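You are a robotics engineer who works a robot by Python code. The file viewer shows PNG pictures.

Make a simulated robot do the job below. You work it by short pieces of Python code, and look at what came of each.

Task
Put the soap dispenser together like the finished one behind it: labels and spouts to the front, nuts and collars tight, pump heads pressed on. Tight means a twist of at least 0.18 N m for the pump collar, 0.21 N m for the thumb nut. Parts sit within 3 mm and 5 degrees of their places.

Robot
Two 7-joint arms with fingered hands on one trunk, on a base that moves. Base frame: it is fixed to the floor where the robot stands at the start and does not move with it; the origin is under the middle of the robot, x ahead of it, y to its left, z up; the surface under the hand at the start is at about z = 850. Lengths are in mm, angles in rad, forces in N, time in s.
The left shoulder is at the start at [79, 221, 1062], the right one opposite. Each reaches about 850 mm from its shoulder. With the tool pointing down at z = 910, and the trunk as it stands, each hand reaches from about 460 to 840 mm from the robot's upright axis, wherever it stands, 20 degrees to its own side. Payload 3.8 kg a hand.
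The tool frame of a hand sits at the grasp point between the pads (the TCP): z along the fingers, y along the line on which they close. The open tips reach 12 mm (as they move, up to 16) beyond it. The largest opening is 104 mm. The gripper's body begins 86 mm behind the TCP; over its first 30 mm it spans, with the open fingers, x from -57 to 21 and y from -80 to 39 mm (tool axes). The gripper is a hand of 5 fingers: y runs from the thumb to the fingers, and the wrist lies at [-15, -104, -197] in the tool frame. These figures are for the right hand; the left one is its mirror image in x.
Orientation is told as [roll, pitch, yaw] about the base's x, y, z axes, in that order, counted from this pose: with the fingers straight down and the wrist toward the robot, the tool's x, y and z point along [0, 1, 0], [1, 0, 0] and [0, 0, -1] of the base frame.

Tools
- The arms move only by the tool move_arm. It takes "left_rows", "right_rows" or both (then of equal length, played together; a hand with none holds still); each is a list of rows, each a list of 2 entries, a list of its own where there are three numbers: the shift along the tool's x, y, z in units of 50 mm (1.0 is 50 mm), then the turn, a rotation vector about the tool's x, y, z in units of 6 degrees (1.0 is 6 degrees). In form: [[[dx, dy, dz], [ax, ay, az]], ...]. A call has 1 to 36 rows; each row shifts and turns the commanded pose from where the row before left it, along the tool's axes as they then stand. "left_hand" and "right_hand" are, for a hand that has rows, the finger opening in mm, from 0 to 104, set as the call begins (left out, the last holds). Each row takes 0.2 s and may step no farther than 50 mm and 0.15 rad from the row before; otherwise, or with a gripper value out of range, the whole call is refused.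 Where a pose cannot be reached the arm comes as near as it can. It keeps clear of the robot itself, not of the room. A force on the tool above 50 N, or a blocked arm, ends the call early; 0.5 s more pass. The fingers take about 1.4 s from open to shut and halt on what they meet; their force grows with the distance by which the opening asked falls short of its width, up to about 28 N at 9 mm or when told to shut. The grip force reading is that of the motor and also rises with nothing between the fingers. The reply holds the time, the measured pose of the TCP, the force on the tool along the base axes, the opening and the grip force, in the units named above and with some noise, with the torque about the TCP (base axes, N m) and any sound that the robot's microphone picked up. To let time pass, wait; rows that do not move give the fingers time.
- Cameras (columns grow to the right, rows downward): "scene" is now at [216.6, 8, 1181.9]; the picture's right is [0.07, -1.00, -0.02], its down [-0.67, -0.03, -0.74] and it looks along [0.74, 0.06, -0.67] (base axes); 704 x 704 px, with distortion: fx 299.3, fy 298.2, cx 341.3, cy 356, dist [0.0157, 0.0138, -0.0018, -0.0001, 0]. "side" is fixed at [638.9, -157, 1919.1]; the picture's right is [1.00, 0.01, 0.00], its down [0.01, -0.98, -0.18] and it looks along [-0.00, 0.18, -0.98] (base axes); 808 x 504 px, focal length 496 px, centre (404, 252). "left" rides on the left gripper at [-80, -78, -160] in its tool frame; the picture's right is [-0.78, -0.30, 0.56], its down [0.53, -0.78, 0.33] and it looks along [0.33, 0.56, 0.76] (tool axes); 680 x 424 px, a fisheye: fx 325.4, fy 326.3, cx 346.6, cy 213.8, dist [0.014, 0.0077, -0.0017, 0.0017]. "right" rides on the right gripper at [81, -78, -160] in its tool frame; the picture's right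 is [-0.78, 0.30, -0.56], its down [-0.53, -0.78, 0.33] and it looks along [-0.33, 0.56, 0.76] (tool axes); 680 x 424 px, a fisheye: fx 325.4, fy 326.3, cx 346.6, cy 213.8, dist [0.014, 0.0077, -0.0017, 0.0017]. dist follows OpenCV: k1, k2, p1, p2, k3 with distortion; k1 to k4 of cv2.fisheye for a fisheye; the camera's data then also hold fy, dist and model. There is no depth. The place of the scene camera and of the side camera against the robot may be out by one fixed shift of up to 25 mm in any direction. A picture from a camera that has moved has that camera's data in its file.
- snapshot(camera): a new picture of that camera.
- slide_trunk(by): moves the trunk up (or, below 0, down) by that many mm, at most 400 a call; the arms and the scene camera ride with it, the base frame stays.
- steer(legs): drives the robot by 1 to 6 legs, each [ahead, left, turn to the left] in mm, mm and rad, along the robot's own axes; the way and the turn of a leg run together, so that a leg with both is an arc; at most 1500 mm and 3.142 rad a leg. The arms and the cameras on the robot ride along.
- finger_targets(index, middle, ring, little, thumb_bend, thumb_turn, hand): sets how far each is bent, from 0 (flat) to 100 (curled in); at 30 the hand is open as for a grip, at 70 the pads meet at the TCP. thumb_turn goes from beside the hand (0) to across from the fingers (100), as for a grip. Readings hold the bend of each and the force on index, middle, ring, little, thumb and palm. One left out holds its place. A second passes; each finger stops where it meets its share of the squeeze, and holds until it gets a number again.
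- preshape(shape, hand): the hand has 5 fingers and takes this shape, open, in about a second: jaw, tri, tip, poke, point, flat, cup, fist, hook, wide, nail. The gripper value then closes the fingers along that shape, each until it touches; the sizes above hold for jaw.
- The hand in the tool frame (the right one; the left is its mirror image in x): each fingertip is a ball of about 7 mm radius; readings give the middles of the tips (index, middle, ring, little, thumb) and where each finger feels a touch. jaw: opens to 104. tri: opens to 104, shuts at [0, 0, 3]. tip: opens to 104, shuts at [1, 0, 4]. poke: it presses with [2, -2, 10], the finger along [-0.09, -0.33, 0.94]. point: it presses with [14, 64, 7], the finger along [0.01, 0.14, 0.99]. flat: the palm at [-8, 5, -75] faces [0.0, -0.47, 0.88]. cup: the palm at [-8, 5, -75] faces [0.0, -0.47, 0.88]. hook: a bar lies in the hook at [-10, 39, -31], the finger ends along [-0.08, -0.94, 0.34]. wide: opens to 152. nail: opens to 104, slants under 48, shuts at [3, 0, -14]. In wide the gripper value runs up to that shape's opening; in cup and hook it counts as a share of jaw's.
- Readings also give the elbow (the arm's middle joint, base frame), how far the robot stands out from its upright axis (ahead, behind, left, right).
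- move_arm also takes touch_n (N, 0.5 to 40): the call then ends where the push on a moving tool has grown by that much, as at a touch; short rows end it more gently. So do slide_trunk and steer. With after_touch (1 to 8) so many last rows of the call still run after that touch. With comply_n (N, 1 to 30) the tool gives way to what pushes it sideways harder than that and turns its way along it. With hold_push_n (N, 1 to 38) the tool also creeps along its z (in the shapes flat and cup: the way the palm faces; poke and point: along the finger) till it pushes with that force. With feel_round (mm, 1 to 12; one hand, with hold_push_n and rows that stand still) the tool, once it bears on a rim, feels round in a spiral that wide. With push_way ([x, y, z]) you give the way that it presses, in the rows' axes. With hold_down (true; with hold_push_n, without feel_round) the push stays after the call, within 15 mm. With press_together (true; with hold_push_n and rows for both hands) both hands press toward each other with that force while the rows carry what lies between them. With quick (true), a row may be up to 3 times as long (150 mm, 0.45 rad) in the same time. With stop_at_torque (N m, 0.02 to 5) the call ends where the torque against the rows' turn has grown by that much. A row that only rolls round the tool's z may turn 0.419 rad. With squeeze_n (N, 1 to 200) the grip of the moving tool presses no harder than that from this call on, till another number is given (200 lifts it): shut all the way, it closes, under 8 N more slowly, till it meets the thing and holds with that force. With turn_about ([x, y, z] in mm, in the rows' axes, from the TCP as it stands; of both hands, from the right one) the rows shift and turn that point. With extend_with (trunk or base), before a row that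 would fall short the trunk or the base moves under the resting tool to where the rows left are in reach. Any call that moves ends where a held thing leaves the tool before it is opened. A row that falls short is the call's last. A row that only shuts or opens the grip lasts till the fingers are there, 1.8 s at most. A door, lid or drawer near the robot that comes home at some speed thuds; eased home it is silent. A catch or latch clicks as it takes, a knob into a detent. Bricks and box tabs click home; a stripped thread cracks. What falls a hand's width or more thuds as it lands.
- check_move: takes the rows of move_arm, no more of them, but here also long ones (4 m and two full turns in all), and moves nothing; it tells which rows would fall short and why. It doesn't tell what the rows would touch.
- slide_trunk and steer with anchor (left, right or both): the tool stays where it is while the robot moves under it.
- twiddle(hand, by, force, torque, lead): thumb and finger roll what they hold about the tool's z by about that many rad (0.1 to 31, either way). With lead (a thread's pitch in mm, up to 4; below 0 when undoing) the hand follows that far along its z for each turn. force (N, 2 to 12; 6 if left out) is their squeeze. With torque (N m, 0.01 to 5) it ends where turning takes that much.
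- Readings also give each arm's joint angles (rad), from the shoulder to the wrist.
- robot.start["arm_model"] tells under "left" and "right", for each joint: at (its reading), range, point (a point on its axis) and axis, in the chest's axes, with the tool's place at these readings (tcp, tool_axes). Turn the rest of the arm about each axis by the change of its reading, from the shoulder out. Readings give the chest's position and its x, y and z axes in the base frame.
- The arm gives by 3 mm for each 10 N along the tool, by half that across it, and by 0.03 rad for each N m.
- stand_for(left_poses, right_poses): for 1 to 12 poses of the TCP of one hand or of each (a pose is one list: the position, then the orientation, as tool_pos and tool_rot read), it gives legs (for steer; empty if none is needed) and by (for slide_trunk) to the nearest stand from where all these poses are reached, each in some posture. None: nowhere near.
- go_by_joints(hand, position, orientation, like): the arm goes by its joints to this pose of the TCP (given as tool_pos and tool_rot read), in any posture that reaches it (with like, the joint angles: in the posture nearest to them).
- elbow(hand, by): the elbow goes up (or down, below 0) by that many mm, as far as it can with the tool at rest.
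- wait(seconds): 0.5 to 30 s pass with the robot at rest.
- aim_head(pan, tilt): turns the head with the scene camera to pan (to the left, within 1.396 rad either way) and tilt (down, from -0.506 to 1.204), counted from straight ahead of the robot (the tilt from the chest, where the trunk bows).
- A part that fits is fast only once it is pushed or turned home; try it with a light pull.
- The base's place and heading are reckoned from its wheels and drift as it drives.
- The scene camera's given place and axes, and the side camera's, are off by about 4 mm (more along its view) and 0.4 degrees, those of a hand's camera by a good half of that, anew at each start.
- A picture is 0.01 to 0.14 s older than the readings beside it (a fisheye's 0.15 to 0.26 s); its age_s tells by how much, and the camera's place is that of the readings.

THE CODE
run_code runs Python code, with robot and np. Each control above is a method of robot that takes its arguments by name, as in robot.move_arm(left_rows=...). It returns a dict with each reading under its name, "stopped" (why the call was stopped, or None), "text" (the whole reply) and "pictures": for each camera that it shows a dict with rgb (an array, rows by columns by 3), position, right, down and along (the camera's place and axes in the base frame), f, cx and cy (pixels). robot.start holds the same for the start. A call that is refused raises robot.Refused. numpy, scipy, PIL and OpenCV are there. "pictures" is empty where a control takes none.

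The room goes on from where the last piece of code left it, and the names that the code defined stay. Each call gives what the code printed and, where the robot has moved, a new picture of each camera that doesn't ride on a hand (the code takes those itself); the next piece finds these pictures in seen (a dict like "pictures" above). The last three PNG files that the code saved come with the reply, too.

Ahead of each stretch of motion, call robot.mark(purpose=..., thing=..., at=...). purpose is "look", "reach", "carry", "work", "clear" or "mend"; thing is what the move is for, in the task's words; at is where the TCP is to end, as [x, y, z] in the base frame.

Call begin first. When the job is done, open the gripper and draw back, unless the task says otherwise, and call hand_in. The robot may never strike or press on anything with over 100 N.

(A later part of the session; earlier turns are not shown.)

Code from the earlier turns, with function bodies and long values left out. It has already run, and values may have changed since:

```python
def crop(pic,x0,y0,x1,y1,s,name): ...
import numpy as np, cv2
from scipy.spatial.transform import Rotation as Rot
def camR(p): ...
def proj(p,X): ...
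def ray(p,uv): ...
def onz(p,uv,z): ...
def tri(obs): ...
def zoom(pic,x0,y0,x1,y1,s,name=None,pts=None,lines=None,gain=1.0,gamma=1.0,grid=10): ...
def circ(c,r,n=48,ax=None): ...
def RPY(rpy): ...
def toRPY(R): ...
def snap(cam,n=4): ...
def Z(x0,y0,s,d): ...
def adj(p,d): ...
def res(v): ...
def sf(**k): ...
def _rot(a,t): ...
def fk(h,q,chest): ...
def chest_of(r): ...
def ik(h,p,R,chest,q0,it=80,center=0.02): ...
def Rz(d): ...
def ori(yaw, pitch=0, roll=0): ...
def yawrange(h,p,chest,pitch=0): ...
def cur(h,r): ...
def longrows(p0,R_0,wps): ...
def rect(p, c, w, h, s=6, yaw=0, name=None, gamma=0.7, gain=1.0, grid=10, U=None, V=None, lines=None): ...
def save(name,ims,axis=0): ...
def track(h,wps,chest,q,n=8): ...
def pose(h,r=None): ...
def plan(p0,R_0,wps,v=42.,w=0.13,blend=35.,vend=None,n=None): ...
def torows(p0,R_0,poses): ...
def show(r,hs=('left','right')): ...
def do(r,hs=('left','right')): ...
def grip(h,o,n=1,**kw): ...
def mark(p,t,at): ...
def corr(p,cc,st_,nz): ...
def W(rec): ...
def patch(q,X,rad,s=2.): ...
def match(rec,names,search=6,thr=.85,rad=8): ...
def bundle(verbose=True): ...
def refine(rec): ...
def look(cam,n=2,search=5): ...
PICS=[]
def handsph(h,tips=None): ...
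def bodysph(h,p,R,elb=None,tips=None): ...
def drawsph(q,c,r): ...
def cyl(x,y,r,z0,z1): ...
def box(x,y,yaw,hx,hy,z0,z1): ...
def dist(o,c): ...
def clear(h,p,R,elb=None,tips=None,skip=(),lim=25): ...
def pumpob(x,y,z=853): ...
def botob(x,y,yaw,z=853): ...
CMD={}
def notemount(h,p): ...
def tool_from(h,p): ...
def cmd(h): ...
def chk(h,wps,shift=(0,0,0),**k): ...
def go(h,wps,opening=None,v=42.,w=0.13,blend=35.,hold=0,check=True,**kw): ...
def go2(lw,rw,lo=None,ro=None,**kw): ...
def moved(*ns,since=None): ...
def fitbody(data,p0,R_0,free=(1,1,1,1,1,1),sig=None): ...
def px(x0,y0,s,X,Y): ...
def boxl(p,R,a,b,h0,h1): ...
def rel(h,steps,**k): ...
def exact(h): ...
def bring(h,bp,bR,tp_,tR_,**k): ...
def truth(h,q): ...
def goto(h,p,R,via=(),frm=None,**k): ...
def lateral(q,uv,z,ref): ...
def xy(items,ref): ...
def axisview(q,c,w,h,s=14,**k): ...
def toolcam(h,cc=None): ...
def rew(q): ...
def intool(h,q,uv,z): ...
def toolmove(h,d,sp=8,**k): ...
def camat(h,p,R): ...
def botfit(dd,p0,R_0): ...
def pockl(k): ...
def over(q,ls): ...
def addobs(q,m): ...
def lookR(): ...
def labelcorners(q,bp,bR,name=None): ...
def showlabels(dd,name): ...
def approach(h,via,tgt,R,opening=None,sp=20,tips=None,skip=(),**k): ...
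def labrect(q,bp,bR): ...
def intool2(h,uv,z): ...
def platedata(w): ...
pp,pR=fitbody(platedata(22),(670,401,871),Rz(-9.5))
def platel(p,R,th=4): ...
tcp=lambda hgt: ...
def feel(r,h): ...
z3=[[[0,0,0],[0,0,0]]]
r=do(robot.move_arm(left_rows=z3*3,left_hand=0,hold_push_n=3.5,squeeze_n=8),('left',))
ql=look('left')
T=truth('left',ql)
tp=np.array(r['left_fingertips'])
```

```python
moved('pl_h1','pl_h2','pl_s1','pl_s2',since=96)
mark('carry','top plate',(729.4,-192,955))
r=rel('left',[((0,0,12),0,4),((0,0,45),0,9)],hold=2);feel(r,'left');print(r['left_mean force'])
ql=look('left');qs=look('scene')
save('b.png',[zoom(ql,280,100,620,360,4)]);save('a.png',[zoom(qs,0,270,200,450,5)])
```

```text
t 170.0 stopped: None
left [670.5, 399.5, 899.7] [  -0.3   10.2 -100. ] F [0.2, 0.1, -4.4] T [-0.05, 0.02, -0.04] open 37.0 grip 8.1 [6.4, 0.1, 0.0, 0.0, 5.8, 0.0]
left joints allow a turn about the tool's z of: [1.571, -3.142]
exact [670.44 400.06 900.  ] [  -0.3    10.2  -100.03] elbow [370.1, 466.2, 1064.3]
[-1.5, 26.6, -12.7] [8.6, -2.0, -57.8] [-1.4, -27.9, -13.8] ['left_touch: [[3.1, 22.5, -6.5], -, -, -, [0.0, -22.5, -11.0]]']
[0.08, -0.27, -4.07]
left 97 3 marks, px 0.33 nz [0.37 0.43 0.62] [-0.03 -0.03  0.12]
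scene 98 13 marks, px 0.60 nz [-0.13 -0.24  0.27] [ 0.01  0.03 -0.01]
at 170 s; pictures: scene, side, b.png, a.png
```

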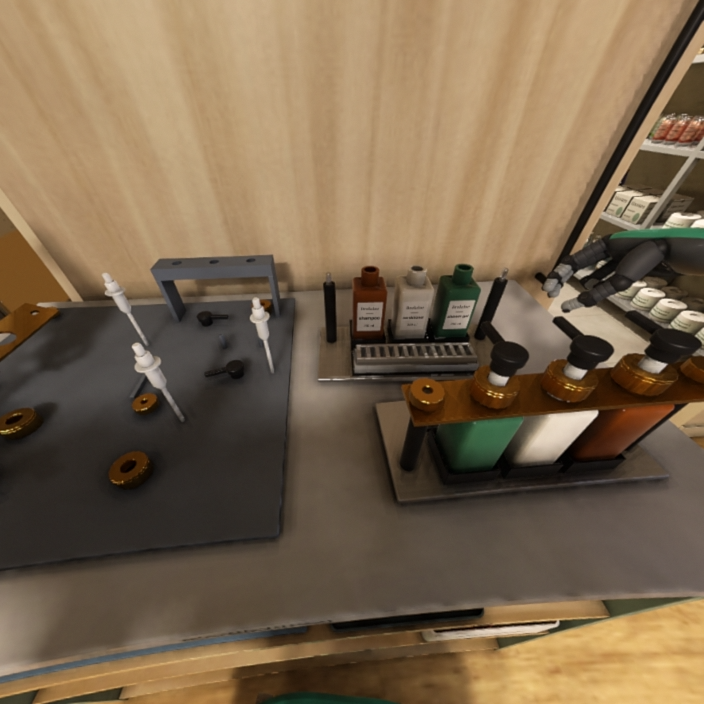

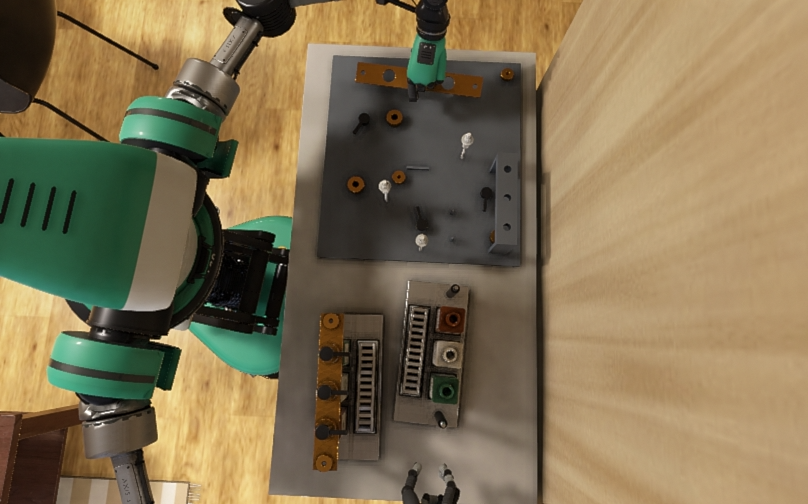

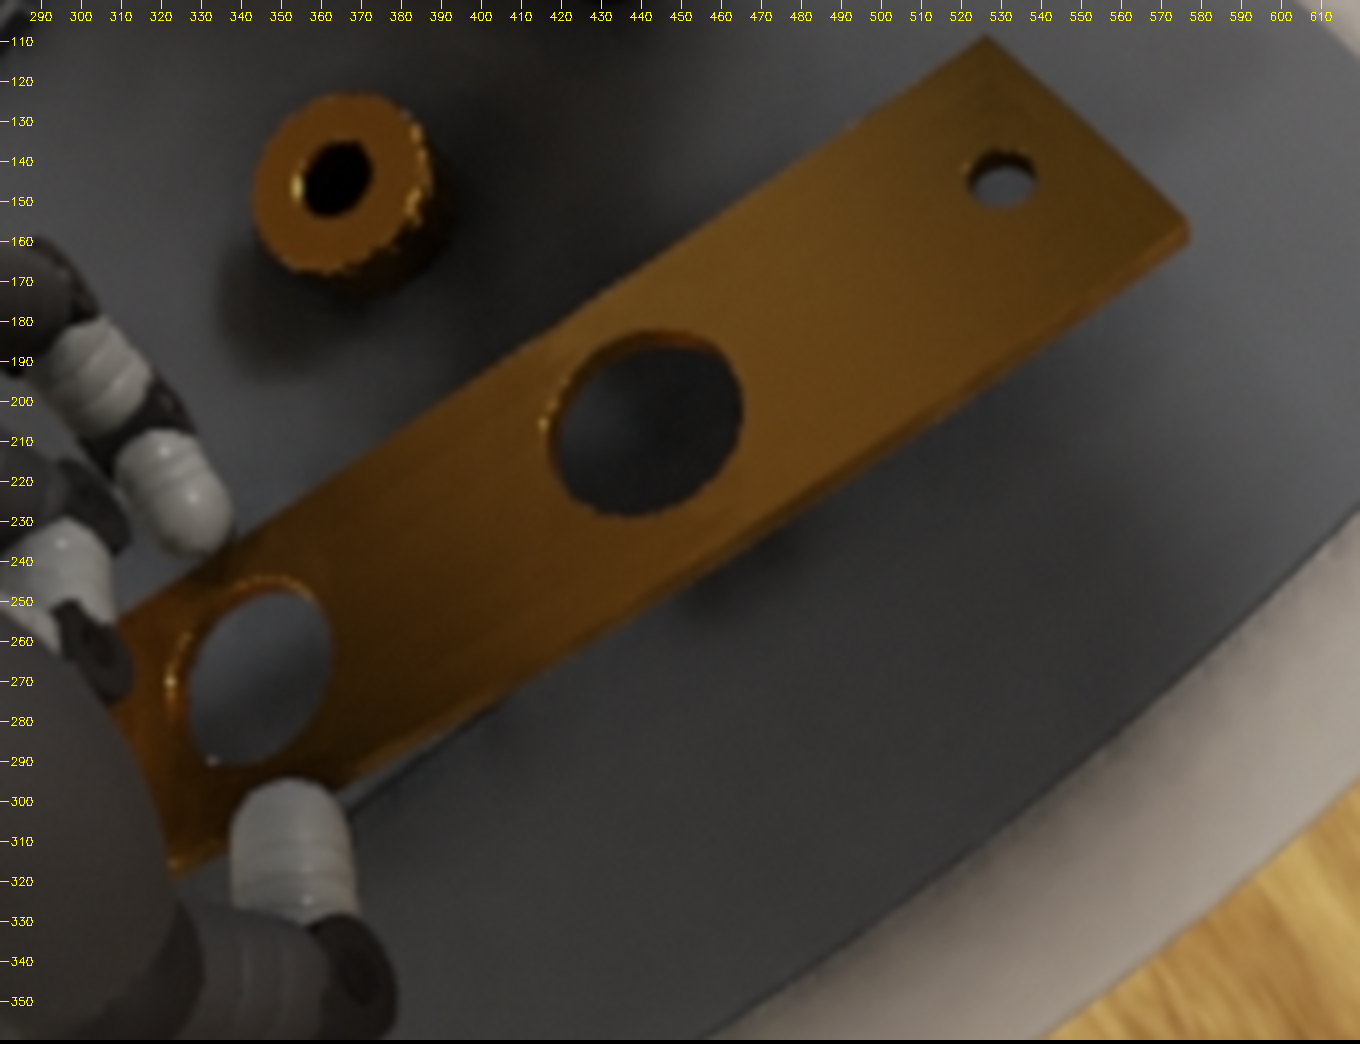

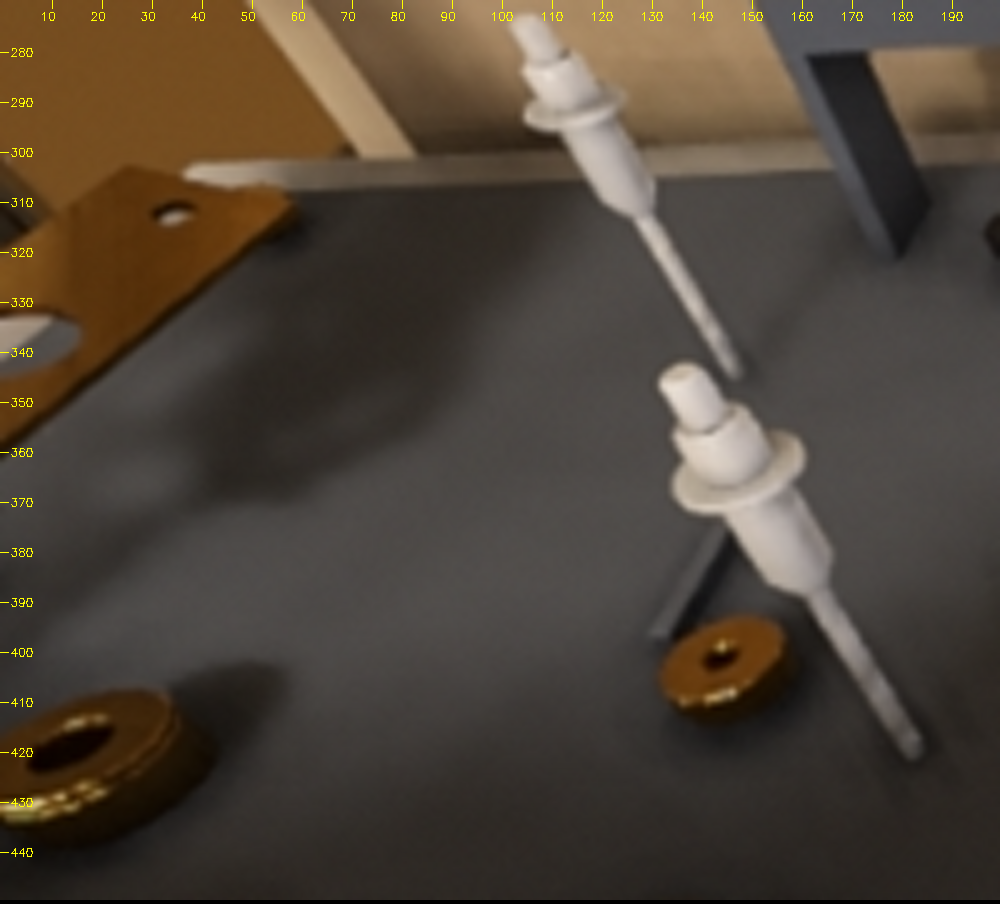

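```python
from scipy.optimize import least_squares
import cv2
from scipy import ndimage as ndi
def edgefit(qs_,p0,R0,curves,free=(1,1,1,1,1,1),srch=3.0,it=4,chan=lambda im:im[...,0]-im[...,2],show=False,sig=None):
    """fit a body's pose to image edges; curves(q)-> list of (body points Nx3, sign) ; sign=+1 if channel rises to the left of travel, 0 any"""
    p,R=np.array(p0,float),R0.copy();ims=[ndi.gaussian_filter(chan(q['rgb'].astype(float)),.6) for q in qs_]
    for k in range(it):
        dat=[]
        for j,(q,im) in enumerate(zip(qs_,ims)):
            for B in curves(j):
                uv=proj(q,B@R.T+p);t=np.gradient(uv,axis=0);t/=np.linalg.norm(t,axis=1)[:,None];n=np.c_[-t[:,1],t[:,0]]
                s=np.arange(-srch,srch+.01,.25)
                for b,u,nn in zip(B,uv,n):
                    if not(3<u[0]<im.shape[1]-4 and 3<u[1]<im.shape[0]-4): continue
                    pr=ndi.map_coordinates(im,[u[1]+s*nn[1],u[0]+s*nn[0]],order=3,prefilter=False);g=np.abs(np.gradient(pr));i=g.argmax()
                    if 0<i<len(s)-1 and g[i]>1.2:
                        d=(g[i-1]-g[i+1])/(2*(g[i-1]-2*g[i]+g[i+1]));dat.append((j,b,u+(s[i]+d*.25)*nn,nn))
        J=np.array([d[0] for d in dat]);Bs=np.array([d[1] for d in dat]);U=np.array([d[2] for d in dat]);N=np.array([d[3] for d in dat]);fr=np.array(free,bool)
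        def un(v):
            u=np.zeros(6);u[fr]=v;return p+u[:3],Rot.from_rotvec(u[3:]/100).as_matrix()@R
        def res(v):
            a,b=un(v);X=Bs@b.T+a;e=np.zeros(len(X))
            for j,q in enumerate(qs_):
                if (J==j).any(): e[J==j]=((proj(q,X[J==j])-U[J==j])*N[J==j]).sum(1)
            return e
        s_=least_squares(res,np.zeros(fr.sum()),loss='cauchy',f_scale=.4);p,R=un(s_.x);srch=max(1.75,srch*.7)
    print('edgefit',p,Rot.from_matrix(R).as_euler('xyz',degrees=True),'n',len(dat),'med px',np.median(abs(s_.fun)).round(2));return p,R
def seg(a,b,n=20): return np.linspace(a,b,n)
def arc(c,r,a0,a1,n=24): t=np.radians(np.linspace(a0,a1,n));return np.c_[c[0]+r*np.cos(t),c[1]+r*np.sin(t),np.full(n,c[2])]
TC=toolcam('left')
def tq(q,h='left'): d=dict(toolcam(h));d['rgb']=q['rgb'];return d
q=tq(ql);z=Z(280,100,4,dict(s1=(1001,176),h1=(644,422),h2=(251,670),nr=(987,36),nl=(1187,220)))
PL=dict(s1=(-125,0,0),h1=(-66.2,0,0),h2=(0,0,0),h3=(66.2,0,0),s2=(125,0,0),fr=(140,-22,0),fl=(140,22,0),nr=(-140,-22,0),nl=(-140,22,0))
T=truth('left',ql)
b0,B0=fitbody([(q,PL[k],v) for k,v in z.items()],[0,0,-10],np.diag([1.,-1,-1]))
pcur=lambda j:[seg((-138,-22,0),(-12,-22,0),40),seg((-140,-20,0),(-140,20,0),14),seg((-138,22,-5),(-22,22,-5),30),arc((-66.2,0,0),13.5,10,170),arc((0,0,0),13.5,70,180,14),arc((-125,0,0),4,10,170,8)]
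b1,B1=edgefit([q],b0,B0,pcur)
save('b.png',[zoom(q,280,100,620,360,4,lines=over(q,platel(b1,B1,5)))])
print('edges in tool',[b1+B1@np.array([0,s*22,-t]) for s in(-1,1) for t in(0,5)])
```

```text
fit [ 0.67  0.57 -9.23] rpy [-171.64    2.63   -1.38] res [0.7 0.4 0.1 0.2 0.6]
edgefit [  0.04   0.44 -10.12] [-173.24    3.63   -1.83] n 115 med px 0.15
edges in tool [array([ 0.9 , 22.27, -7.54]), array([ 1.2 , 21.67, -2.58]), array([ -0.82, -21.39, -12.71]), array([ -0.52, -21.99,  -7.75])]
at 170 s; pictures: b.png
```

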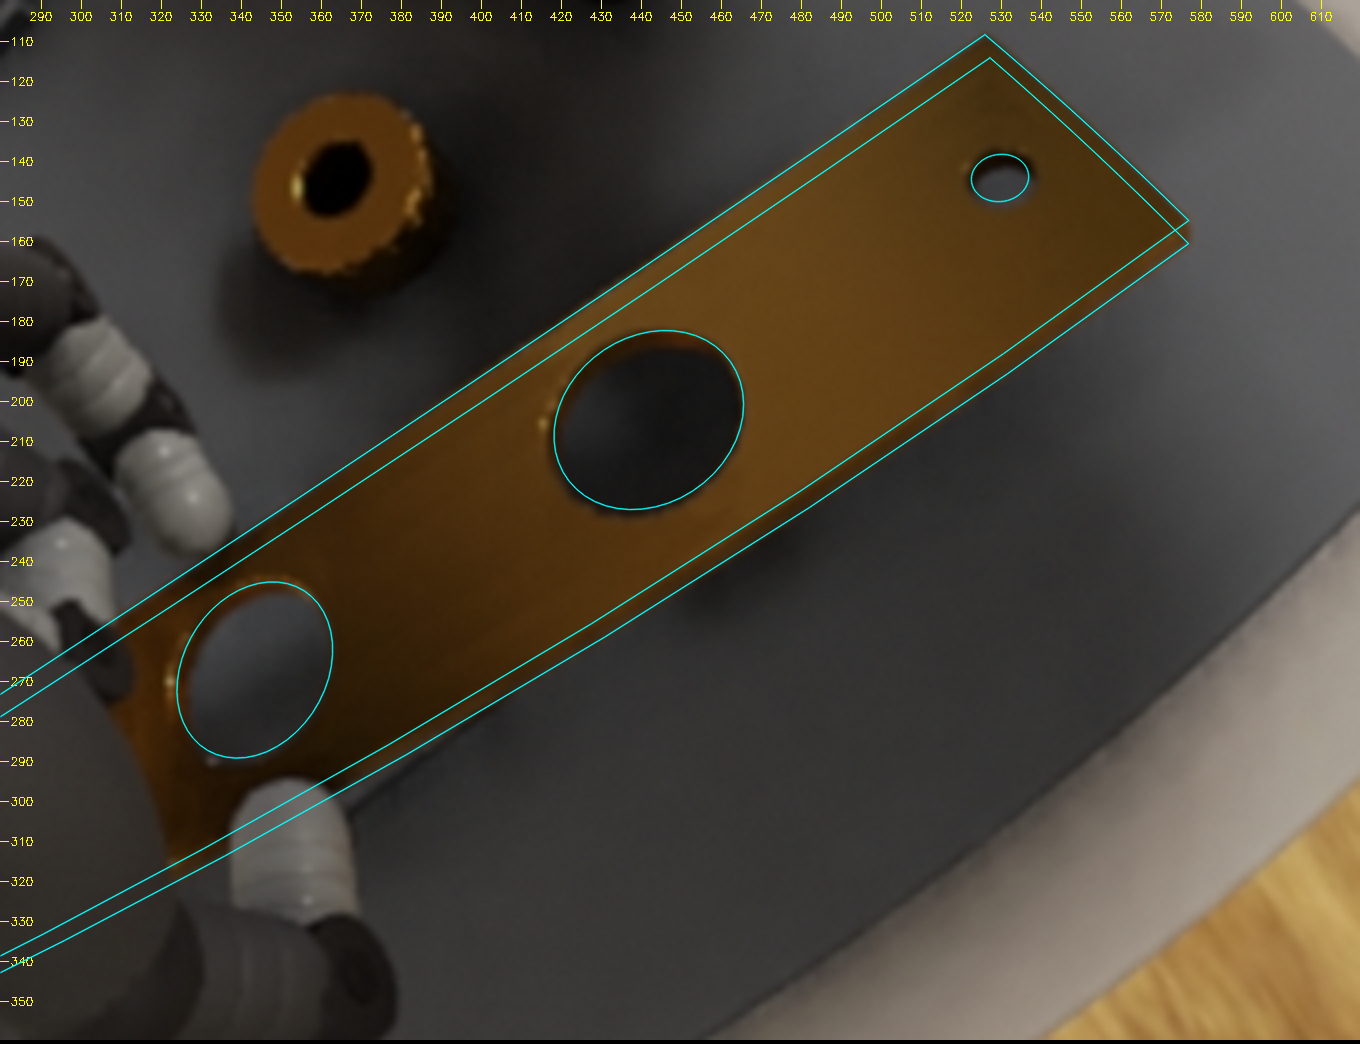

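```python
def inhand(b,B,n=3):
    p=snap('left',n);q=tq(p);b,B=edgefit([q],b,B,pcur)
    print('  edges z (index side, thumb side)',[(b+B@np.array([0,s*22,0]))[2].round(2) for s in(-1,1)]);return b,B,q
b1,B1,q1=inhand(b1,B1)
r=do(robot.wait(seconds=1.5),('left',));feel(r,'left')
b2,B2,q2=inhand(b1,B1)
d=(q2['rgb'].astype(float)-q1['rgb'].astype(float))
save('b.png',[zoom(dict(q2,rgb=np.clip(128+d*4,0,255).astype(np.uint8)),280,100,620,360,4)])
```

```text
edgefit [  0.05   0.5  -10.02] [-173.23    3.57   -1.8 ] n 114 med px 0.15
  edges z (index side, thumb side) [np.float64(-7.43), np.float64(-12.61)]
t 171.5 stopped: None
left [670.5, 399.6, 899.4] [  -0.3   10.2 -100. ] F [1.0, 0.5, -5.0] T [0.0, -0.01, 0.0] open 37.0 grip 7.9 [6.5, 0.0, 0.1, 0.0, 5.6, 0.0]
[-1.5, 26.6, -12.7] [8.6, -2.0, -57.8] [-1.4, -27.9, -13.8] ['left_touch: [[2.7, 22.4, -7.2], -, -, -, [-1.1, -21.4, -11.2]]']
edgefit [ 0.09  0.56 -9.91] [-173.17    4.09   -1.74] n 115 med px 0.14
  edges z (index side, thumb side) [np.float64(-7.3), np.float64(-12.52)]
at 172 s; pictures: scene, side, b.png
```

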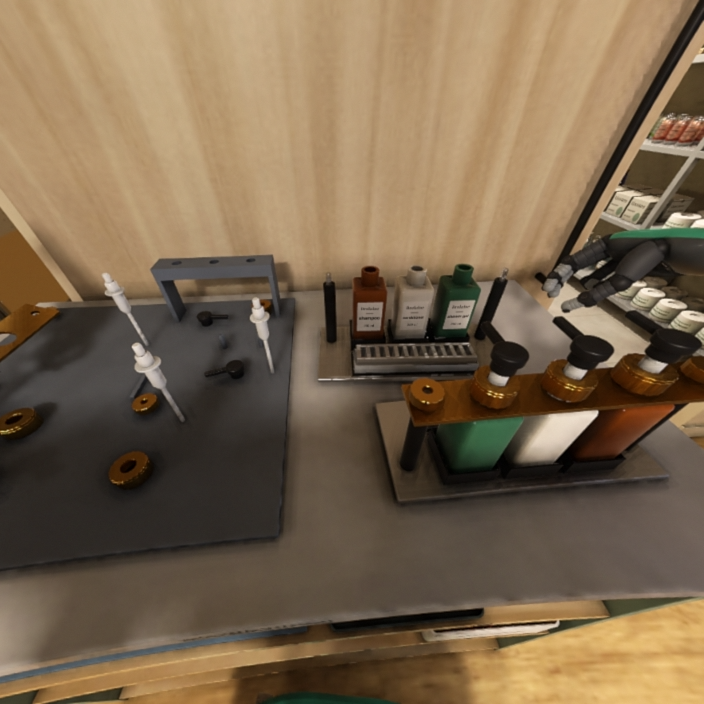

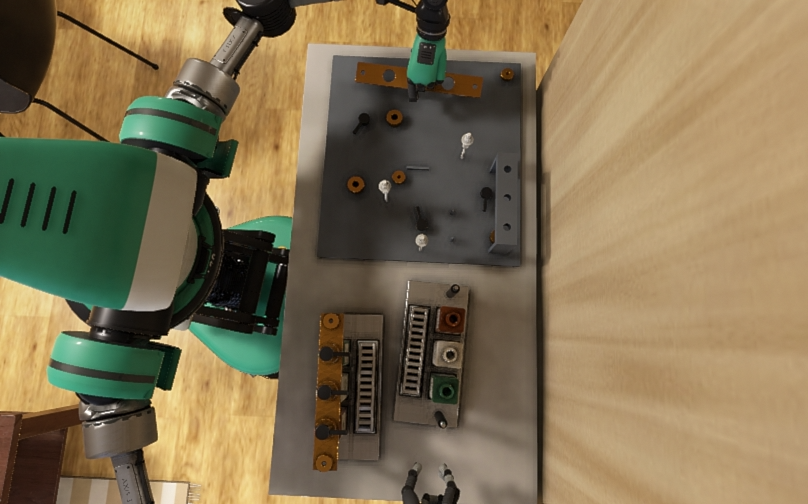

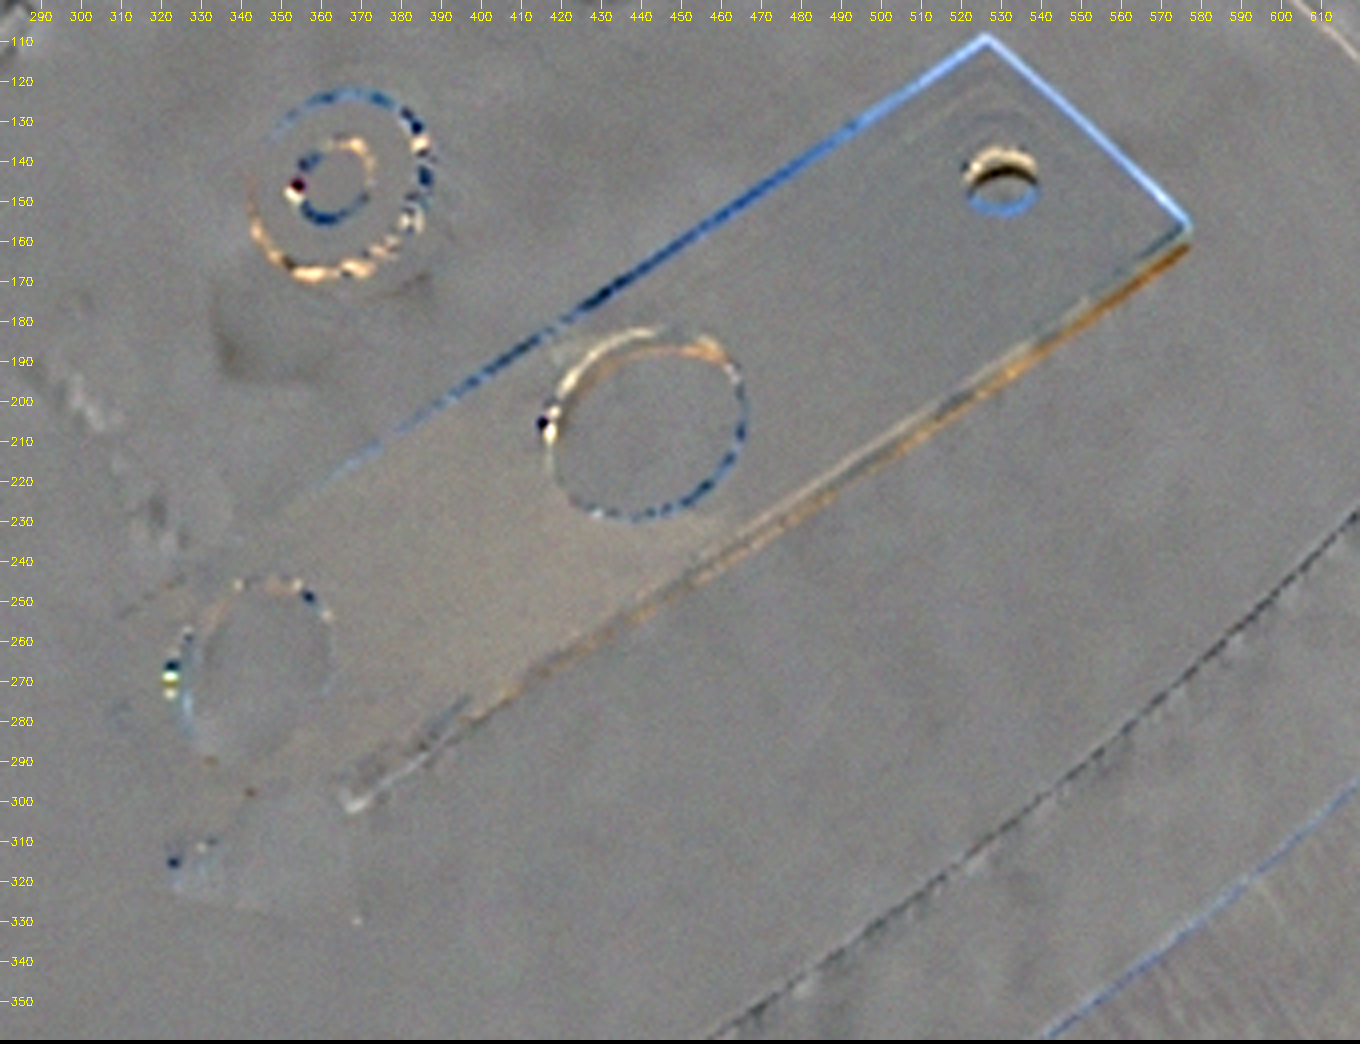

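```python
ql=look('left');qs=look('scene')
a=zoom(ql,300,220,460,340,7,gamma=.55)
b=zoom(qs,0,330,100,420,8,gamma=.6)
save('a.png',[a,b])
ims=[]
for i in (24,46,91):
    q=W(PICS[i]);ims.append(rect(q,(677,208,866),90,50,8,gamma=.5))
for i in (24,46,5,91,92,93):
    q=W(PICS[i]);ims.append(rect(q,(671,403,866),90,50,8,gamma=.5))
save('b.png',[np.concatenate(ims[:3],0),np.concatenate(ims[3:6],0),np.concatenate(ims[6:],0)],1)
```

```text
left 99 2 marks, px 0.58 nz [ 0.16 -0.02  0.58] [-0.04 -0.01  0.04]
scene 100 13 marks, px 0.56 nz [-0.14 -0.27  0.27] [ 0.01  0.03 -0.01]
at 172 s; pictures: a.png
```

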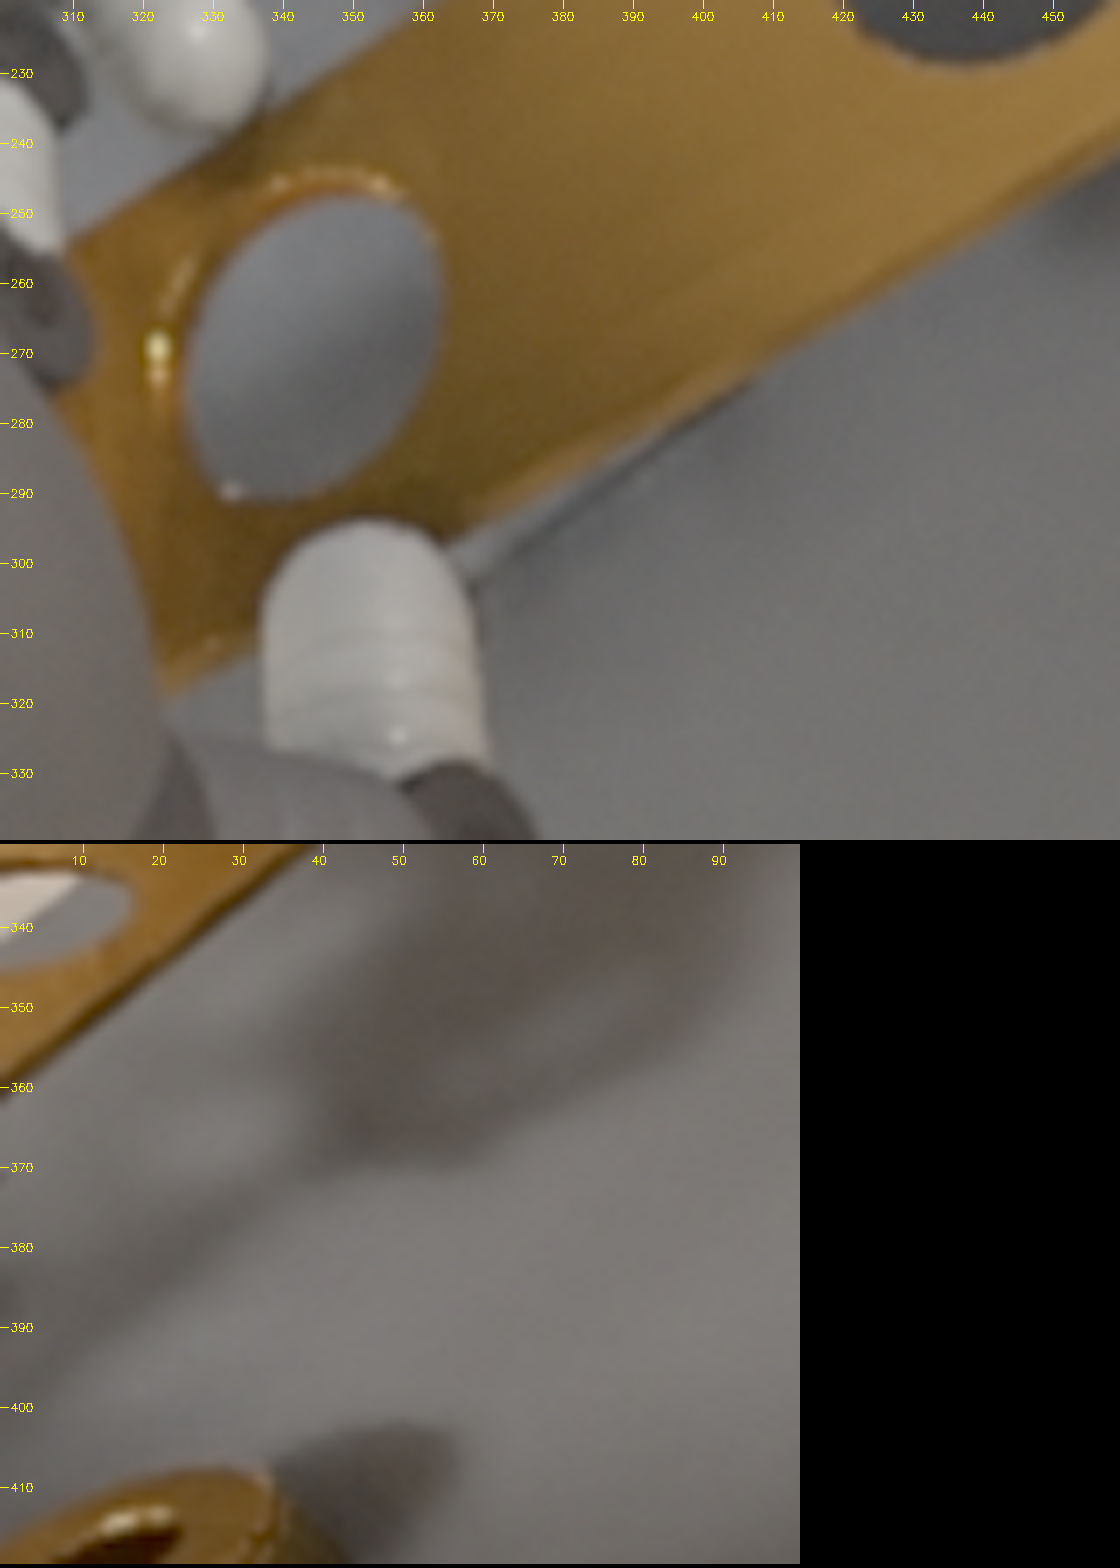

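```python
print([np.shape(i) for i in ims])
save('c.png',[np.concatenate([np.array(x) for x in ims[:3]],0),np.concatenate([np.array(x) for x in ims[3:6]],0)],1)
im2=[rect(W(PICS[i]),(671,403,866),90,50,8,gamma=.5) for i in (91,92,93,99)]
save('d.png',[np.concatenate([np.array(x) for x in im2[:2]],0),np.concatenate([np.array(x) for x in im2[2:]],0)],1)
for i in (24,46,5,91,92,93,99): print(i,W(PICS[i])['position'])
```

```text
[(400, 720, 3), (400, 720, 3), (400, 720, 3), (400, 720, 3), (400, 720, 3), (400, 720, 3), (400, 720, 3), (400, 720, 3), (400, 720, 3)]
24 [ 685.14  373.11 1078.1 ]
46 [ 479.54  415.56 1189.62]
5 [ 535.63  215.77 1232.03]
91 [ 593.6   438.18 1124.62]
92 [ 597.64  450.43 1076.76]
93 [ 599.67  462.19 1044.27]
99 [ 600.45  463.55 1073.68]
at 172 s; pictures: c.png, d.png
```

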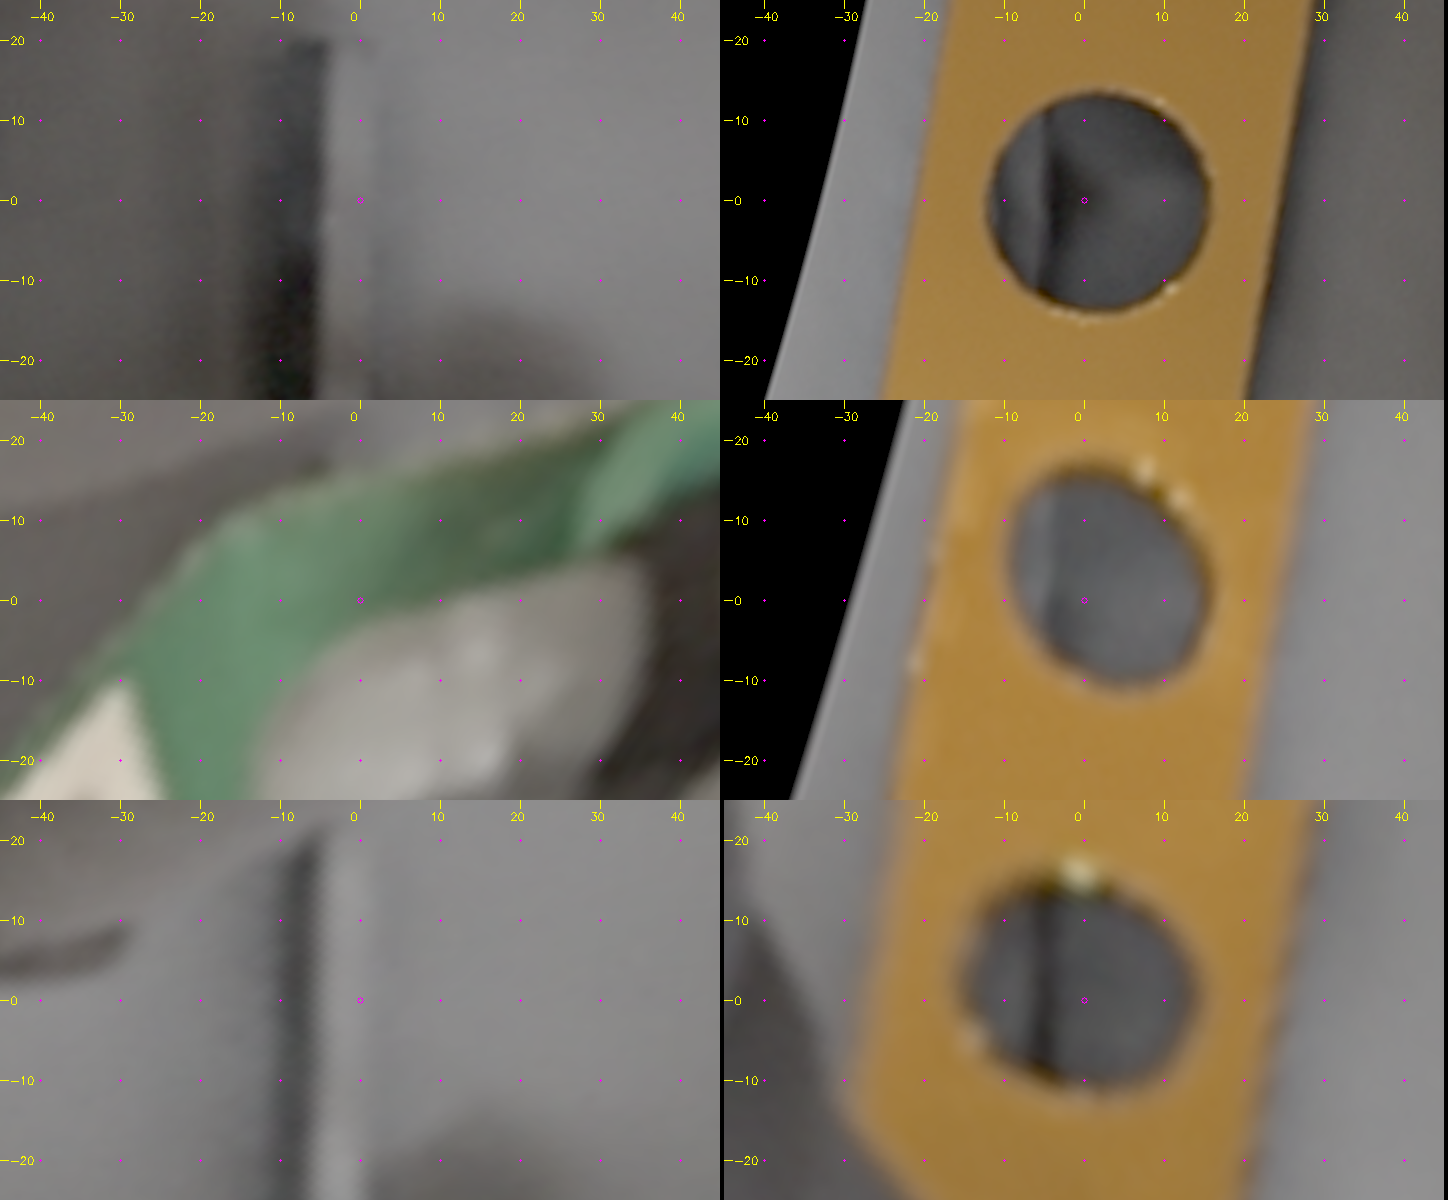

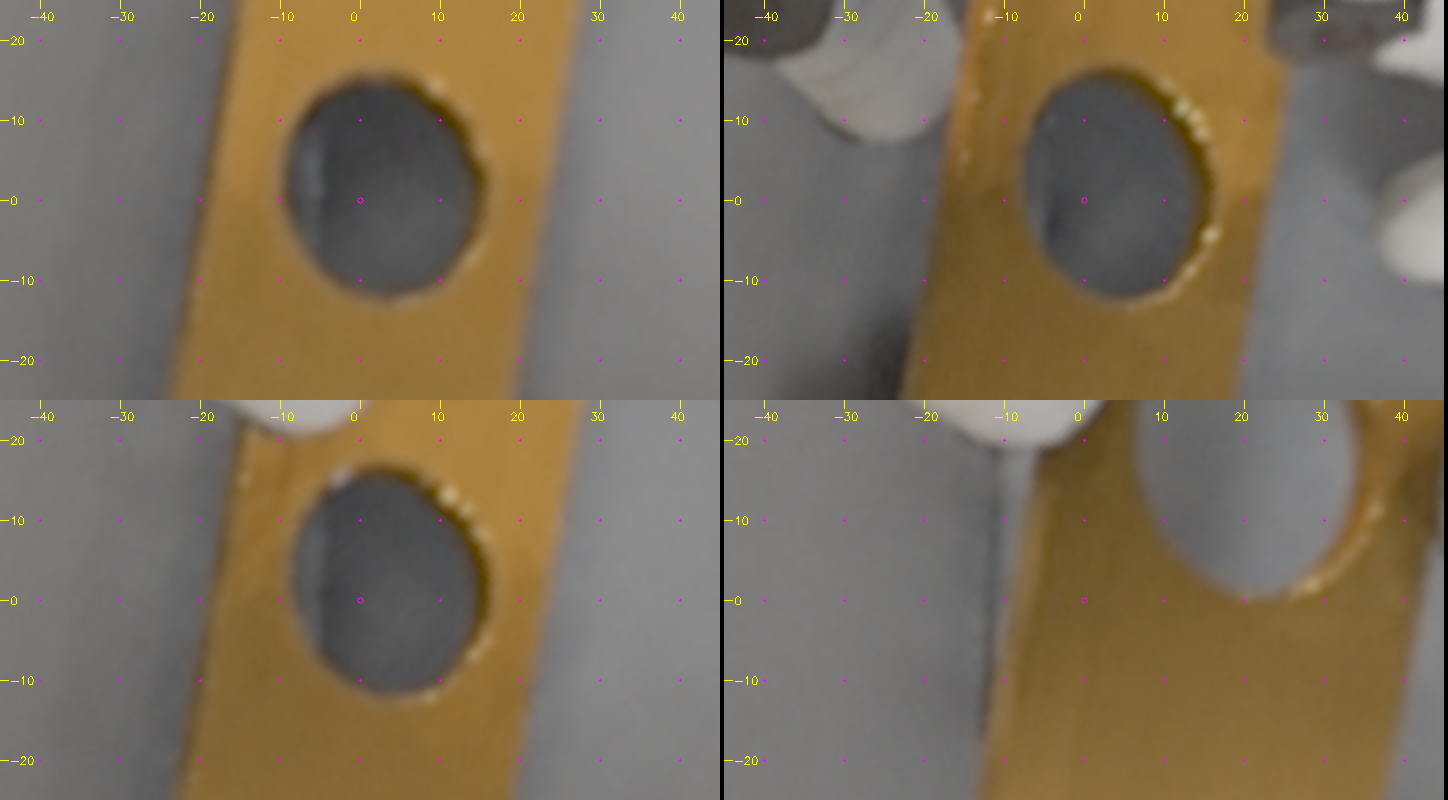

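```python
def held(h,b,B,q=None):
    T=truth(h,q or look(h));return T[0]+T[1]@b,T[1]@B
b2,B2,q2=inhand(b2,B2)
ql=look('left');bp,bR=held('left',b2,B2,ql);print(bp,Rot.from_matrix(bR).as_euler('xyz',degrees=True))
tgt=np.array([672,410.9,871.]);tR=Rz(-8.5)
mark('mend','top plate',tgt-[0,0,10])
pc,Rc=cmd('left');dR=tR@bR.T;pe=truth('left',ql)[0]
p1=pc+(tgt+[0,0,6]+dR@(pe-bp)-pe)
r=go('left',[(pc+(p1-pc)*[.9,.9,.45],dR@Rc,8),(p1,dR@Rc,6)],w=.08);feel(r,'left')
b2,B2,q2=inhand(b2,B2)
ql=look('left');bp,bR=held('left',b2,B2,ql);print(bp,Rot.from_matrix(bR).as_euler('xyz',degrees=True))
save('b.png',[rect(ql,(671,411,866),90,70,10,gamma=.5)])
```

```text
edgefit [ 0.1   0.6  -9.84] [-173.15    4.05   -1.72] n 115 med px 0.14
  edges z (index side, thumb side) [np.float64(-7.22), np.float64(-12.46)]
left 101 1 marks, px -1.00 nz [0. 0. 0.] [0. 0. 0.]
[670.07 398.39 909.56] [17.08 -3.96 -8.99]
t 173.0 stopped: stopped in row 6 (left hand): the held thing left the tool; the commanded pose is now the measured one
left [671.1, 406.1, 892.2] [  -2.2   -2.7 -100.3] F [0.3, 0.0, 0.9] T [0.01, 0.02, -0.03] open 19.0 grip 0.1 [0.0, 0.0, 0.0, 0.0, 0.1, 0.1]
left joints allow a turn about the tool's z of: [0.349, -3.316] | stopped in row 6 (left hand): the held thing left the tool; the commanded pose is now the measured one
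exact [671.56 406.46 891.72] [  -2.22   -2.64 -100.22] elbow [389.5, 453.8, 1057.2]
[-3.6, 16.6, -13.0] [9.2, -4.1, -48.2] [-2.0, -19.3, -14.5] []
edgefit [ 2.05  0.7  17.88] [-142.8     0.97   -4.12] n 53 med px 0.17
  edges z (index side, thumb side) [np.float64(31.18), np.float64(4.58)]
left 102 2 marks, px 0.13 nz [-0.4   0.35  0.2 ] [-0.01  0.02 -0.04]
[672.78 405.4  873.67] [34.69  1.45 -6.18]
at 174 s; pictures: scene, side, b.png
```

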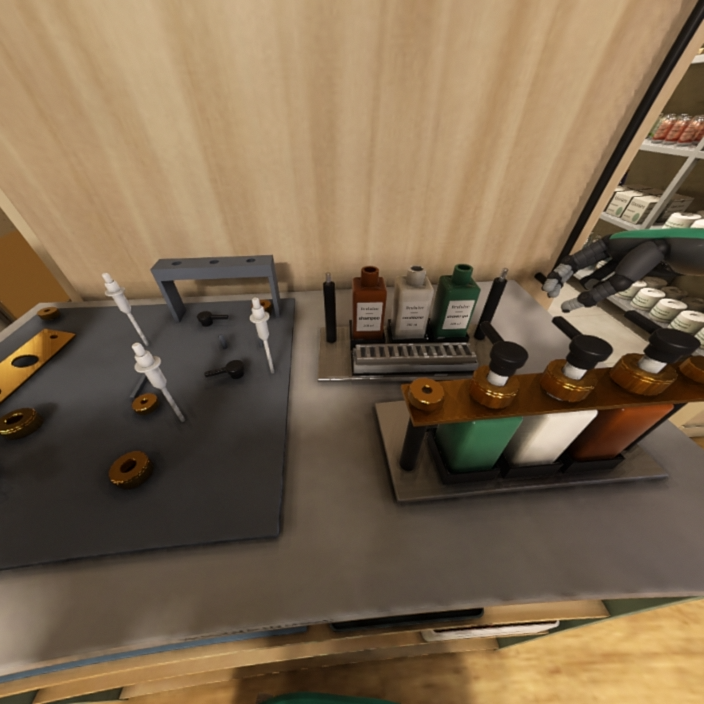

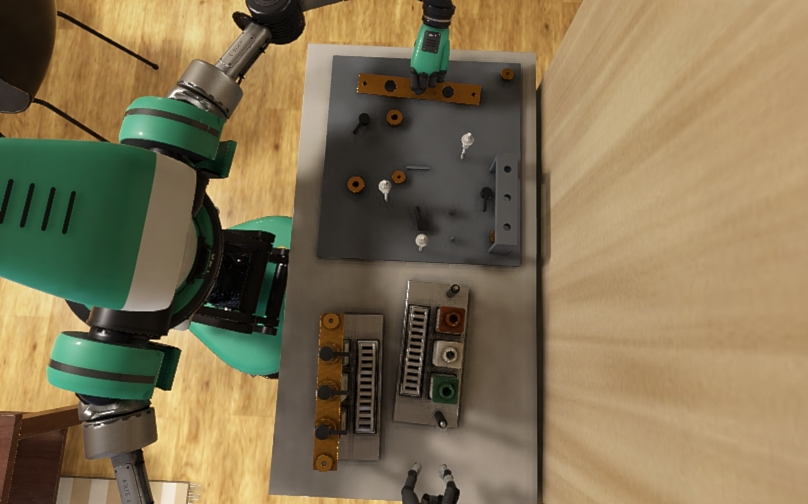

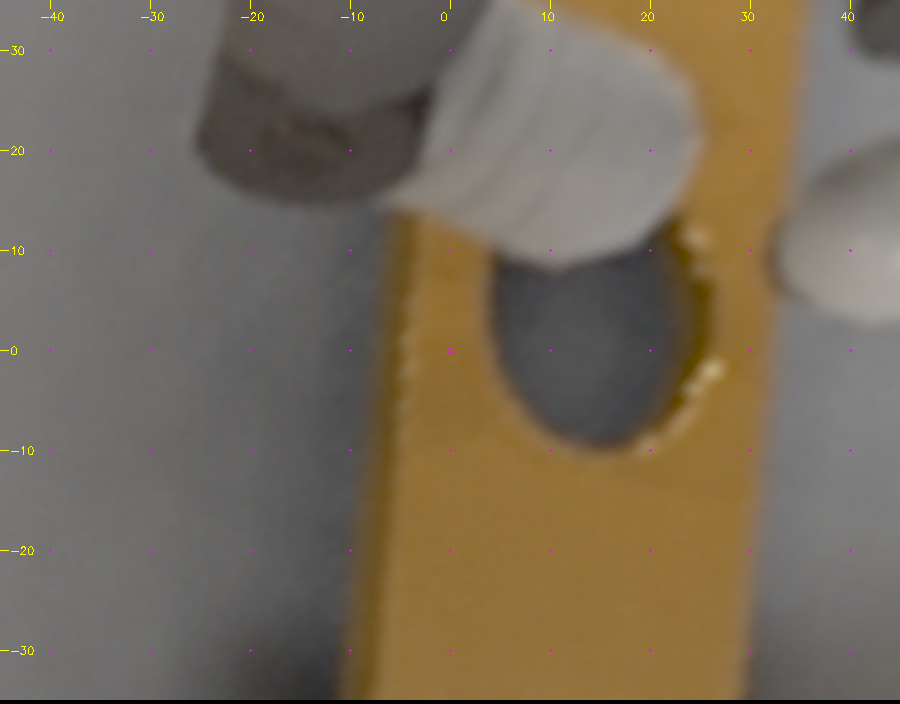

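```python
ql=look('left');qs=look('scene');qd=look('side')
save('a.png',[zoom(ql,260,140,640,400,3.5,lines=over(ql,platel(pp,pR,5)))])
save('b.png',[zoom(qs,0,310,100,410,8,lines=over(qs,platel(pp,pR,5))),zoom(qd,350,60,490,160,8,lines=over(qd,platel(pp,pR,5)))],1)
```

```text
left 103 2 marks, px 0.13 nz [-0.4   0.35  0.19] [-0.01  0.02 -0.04]
scene 104 14 marks, px 0.40 nz [-0.02 -0.18  0.4 ] [0.01 0.05 0.  ]
at 174 s; pictures: a.png, b.png
```

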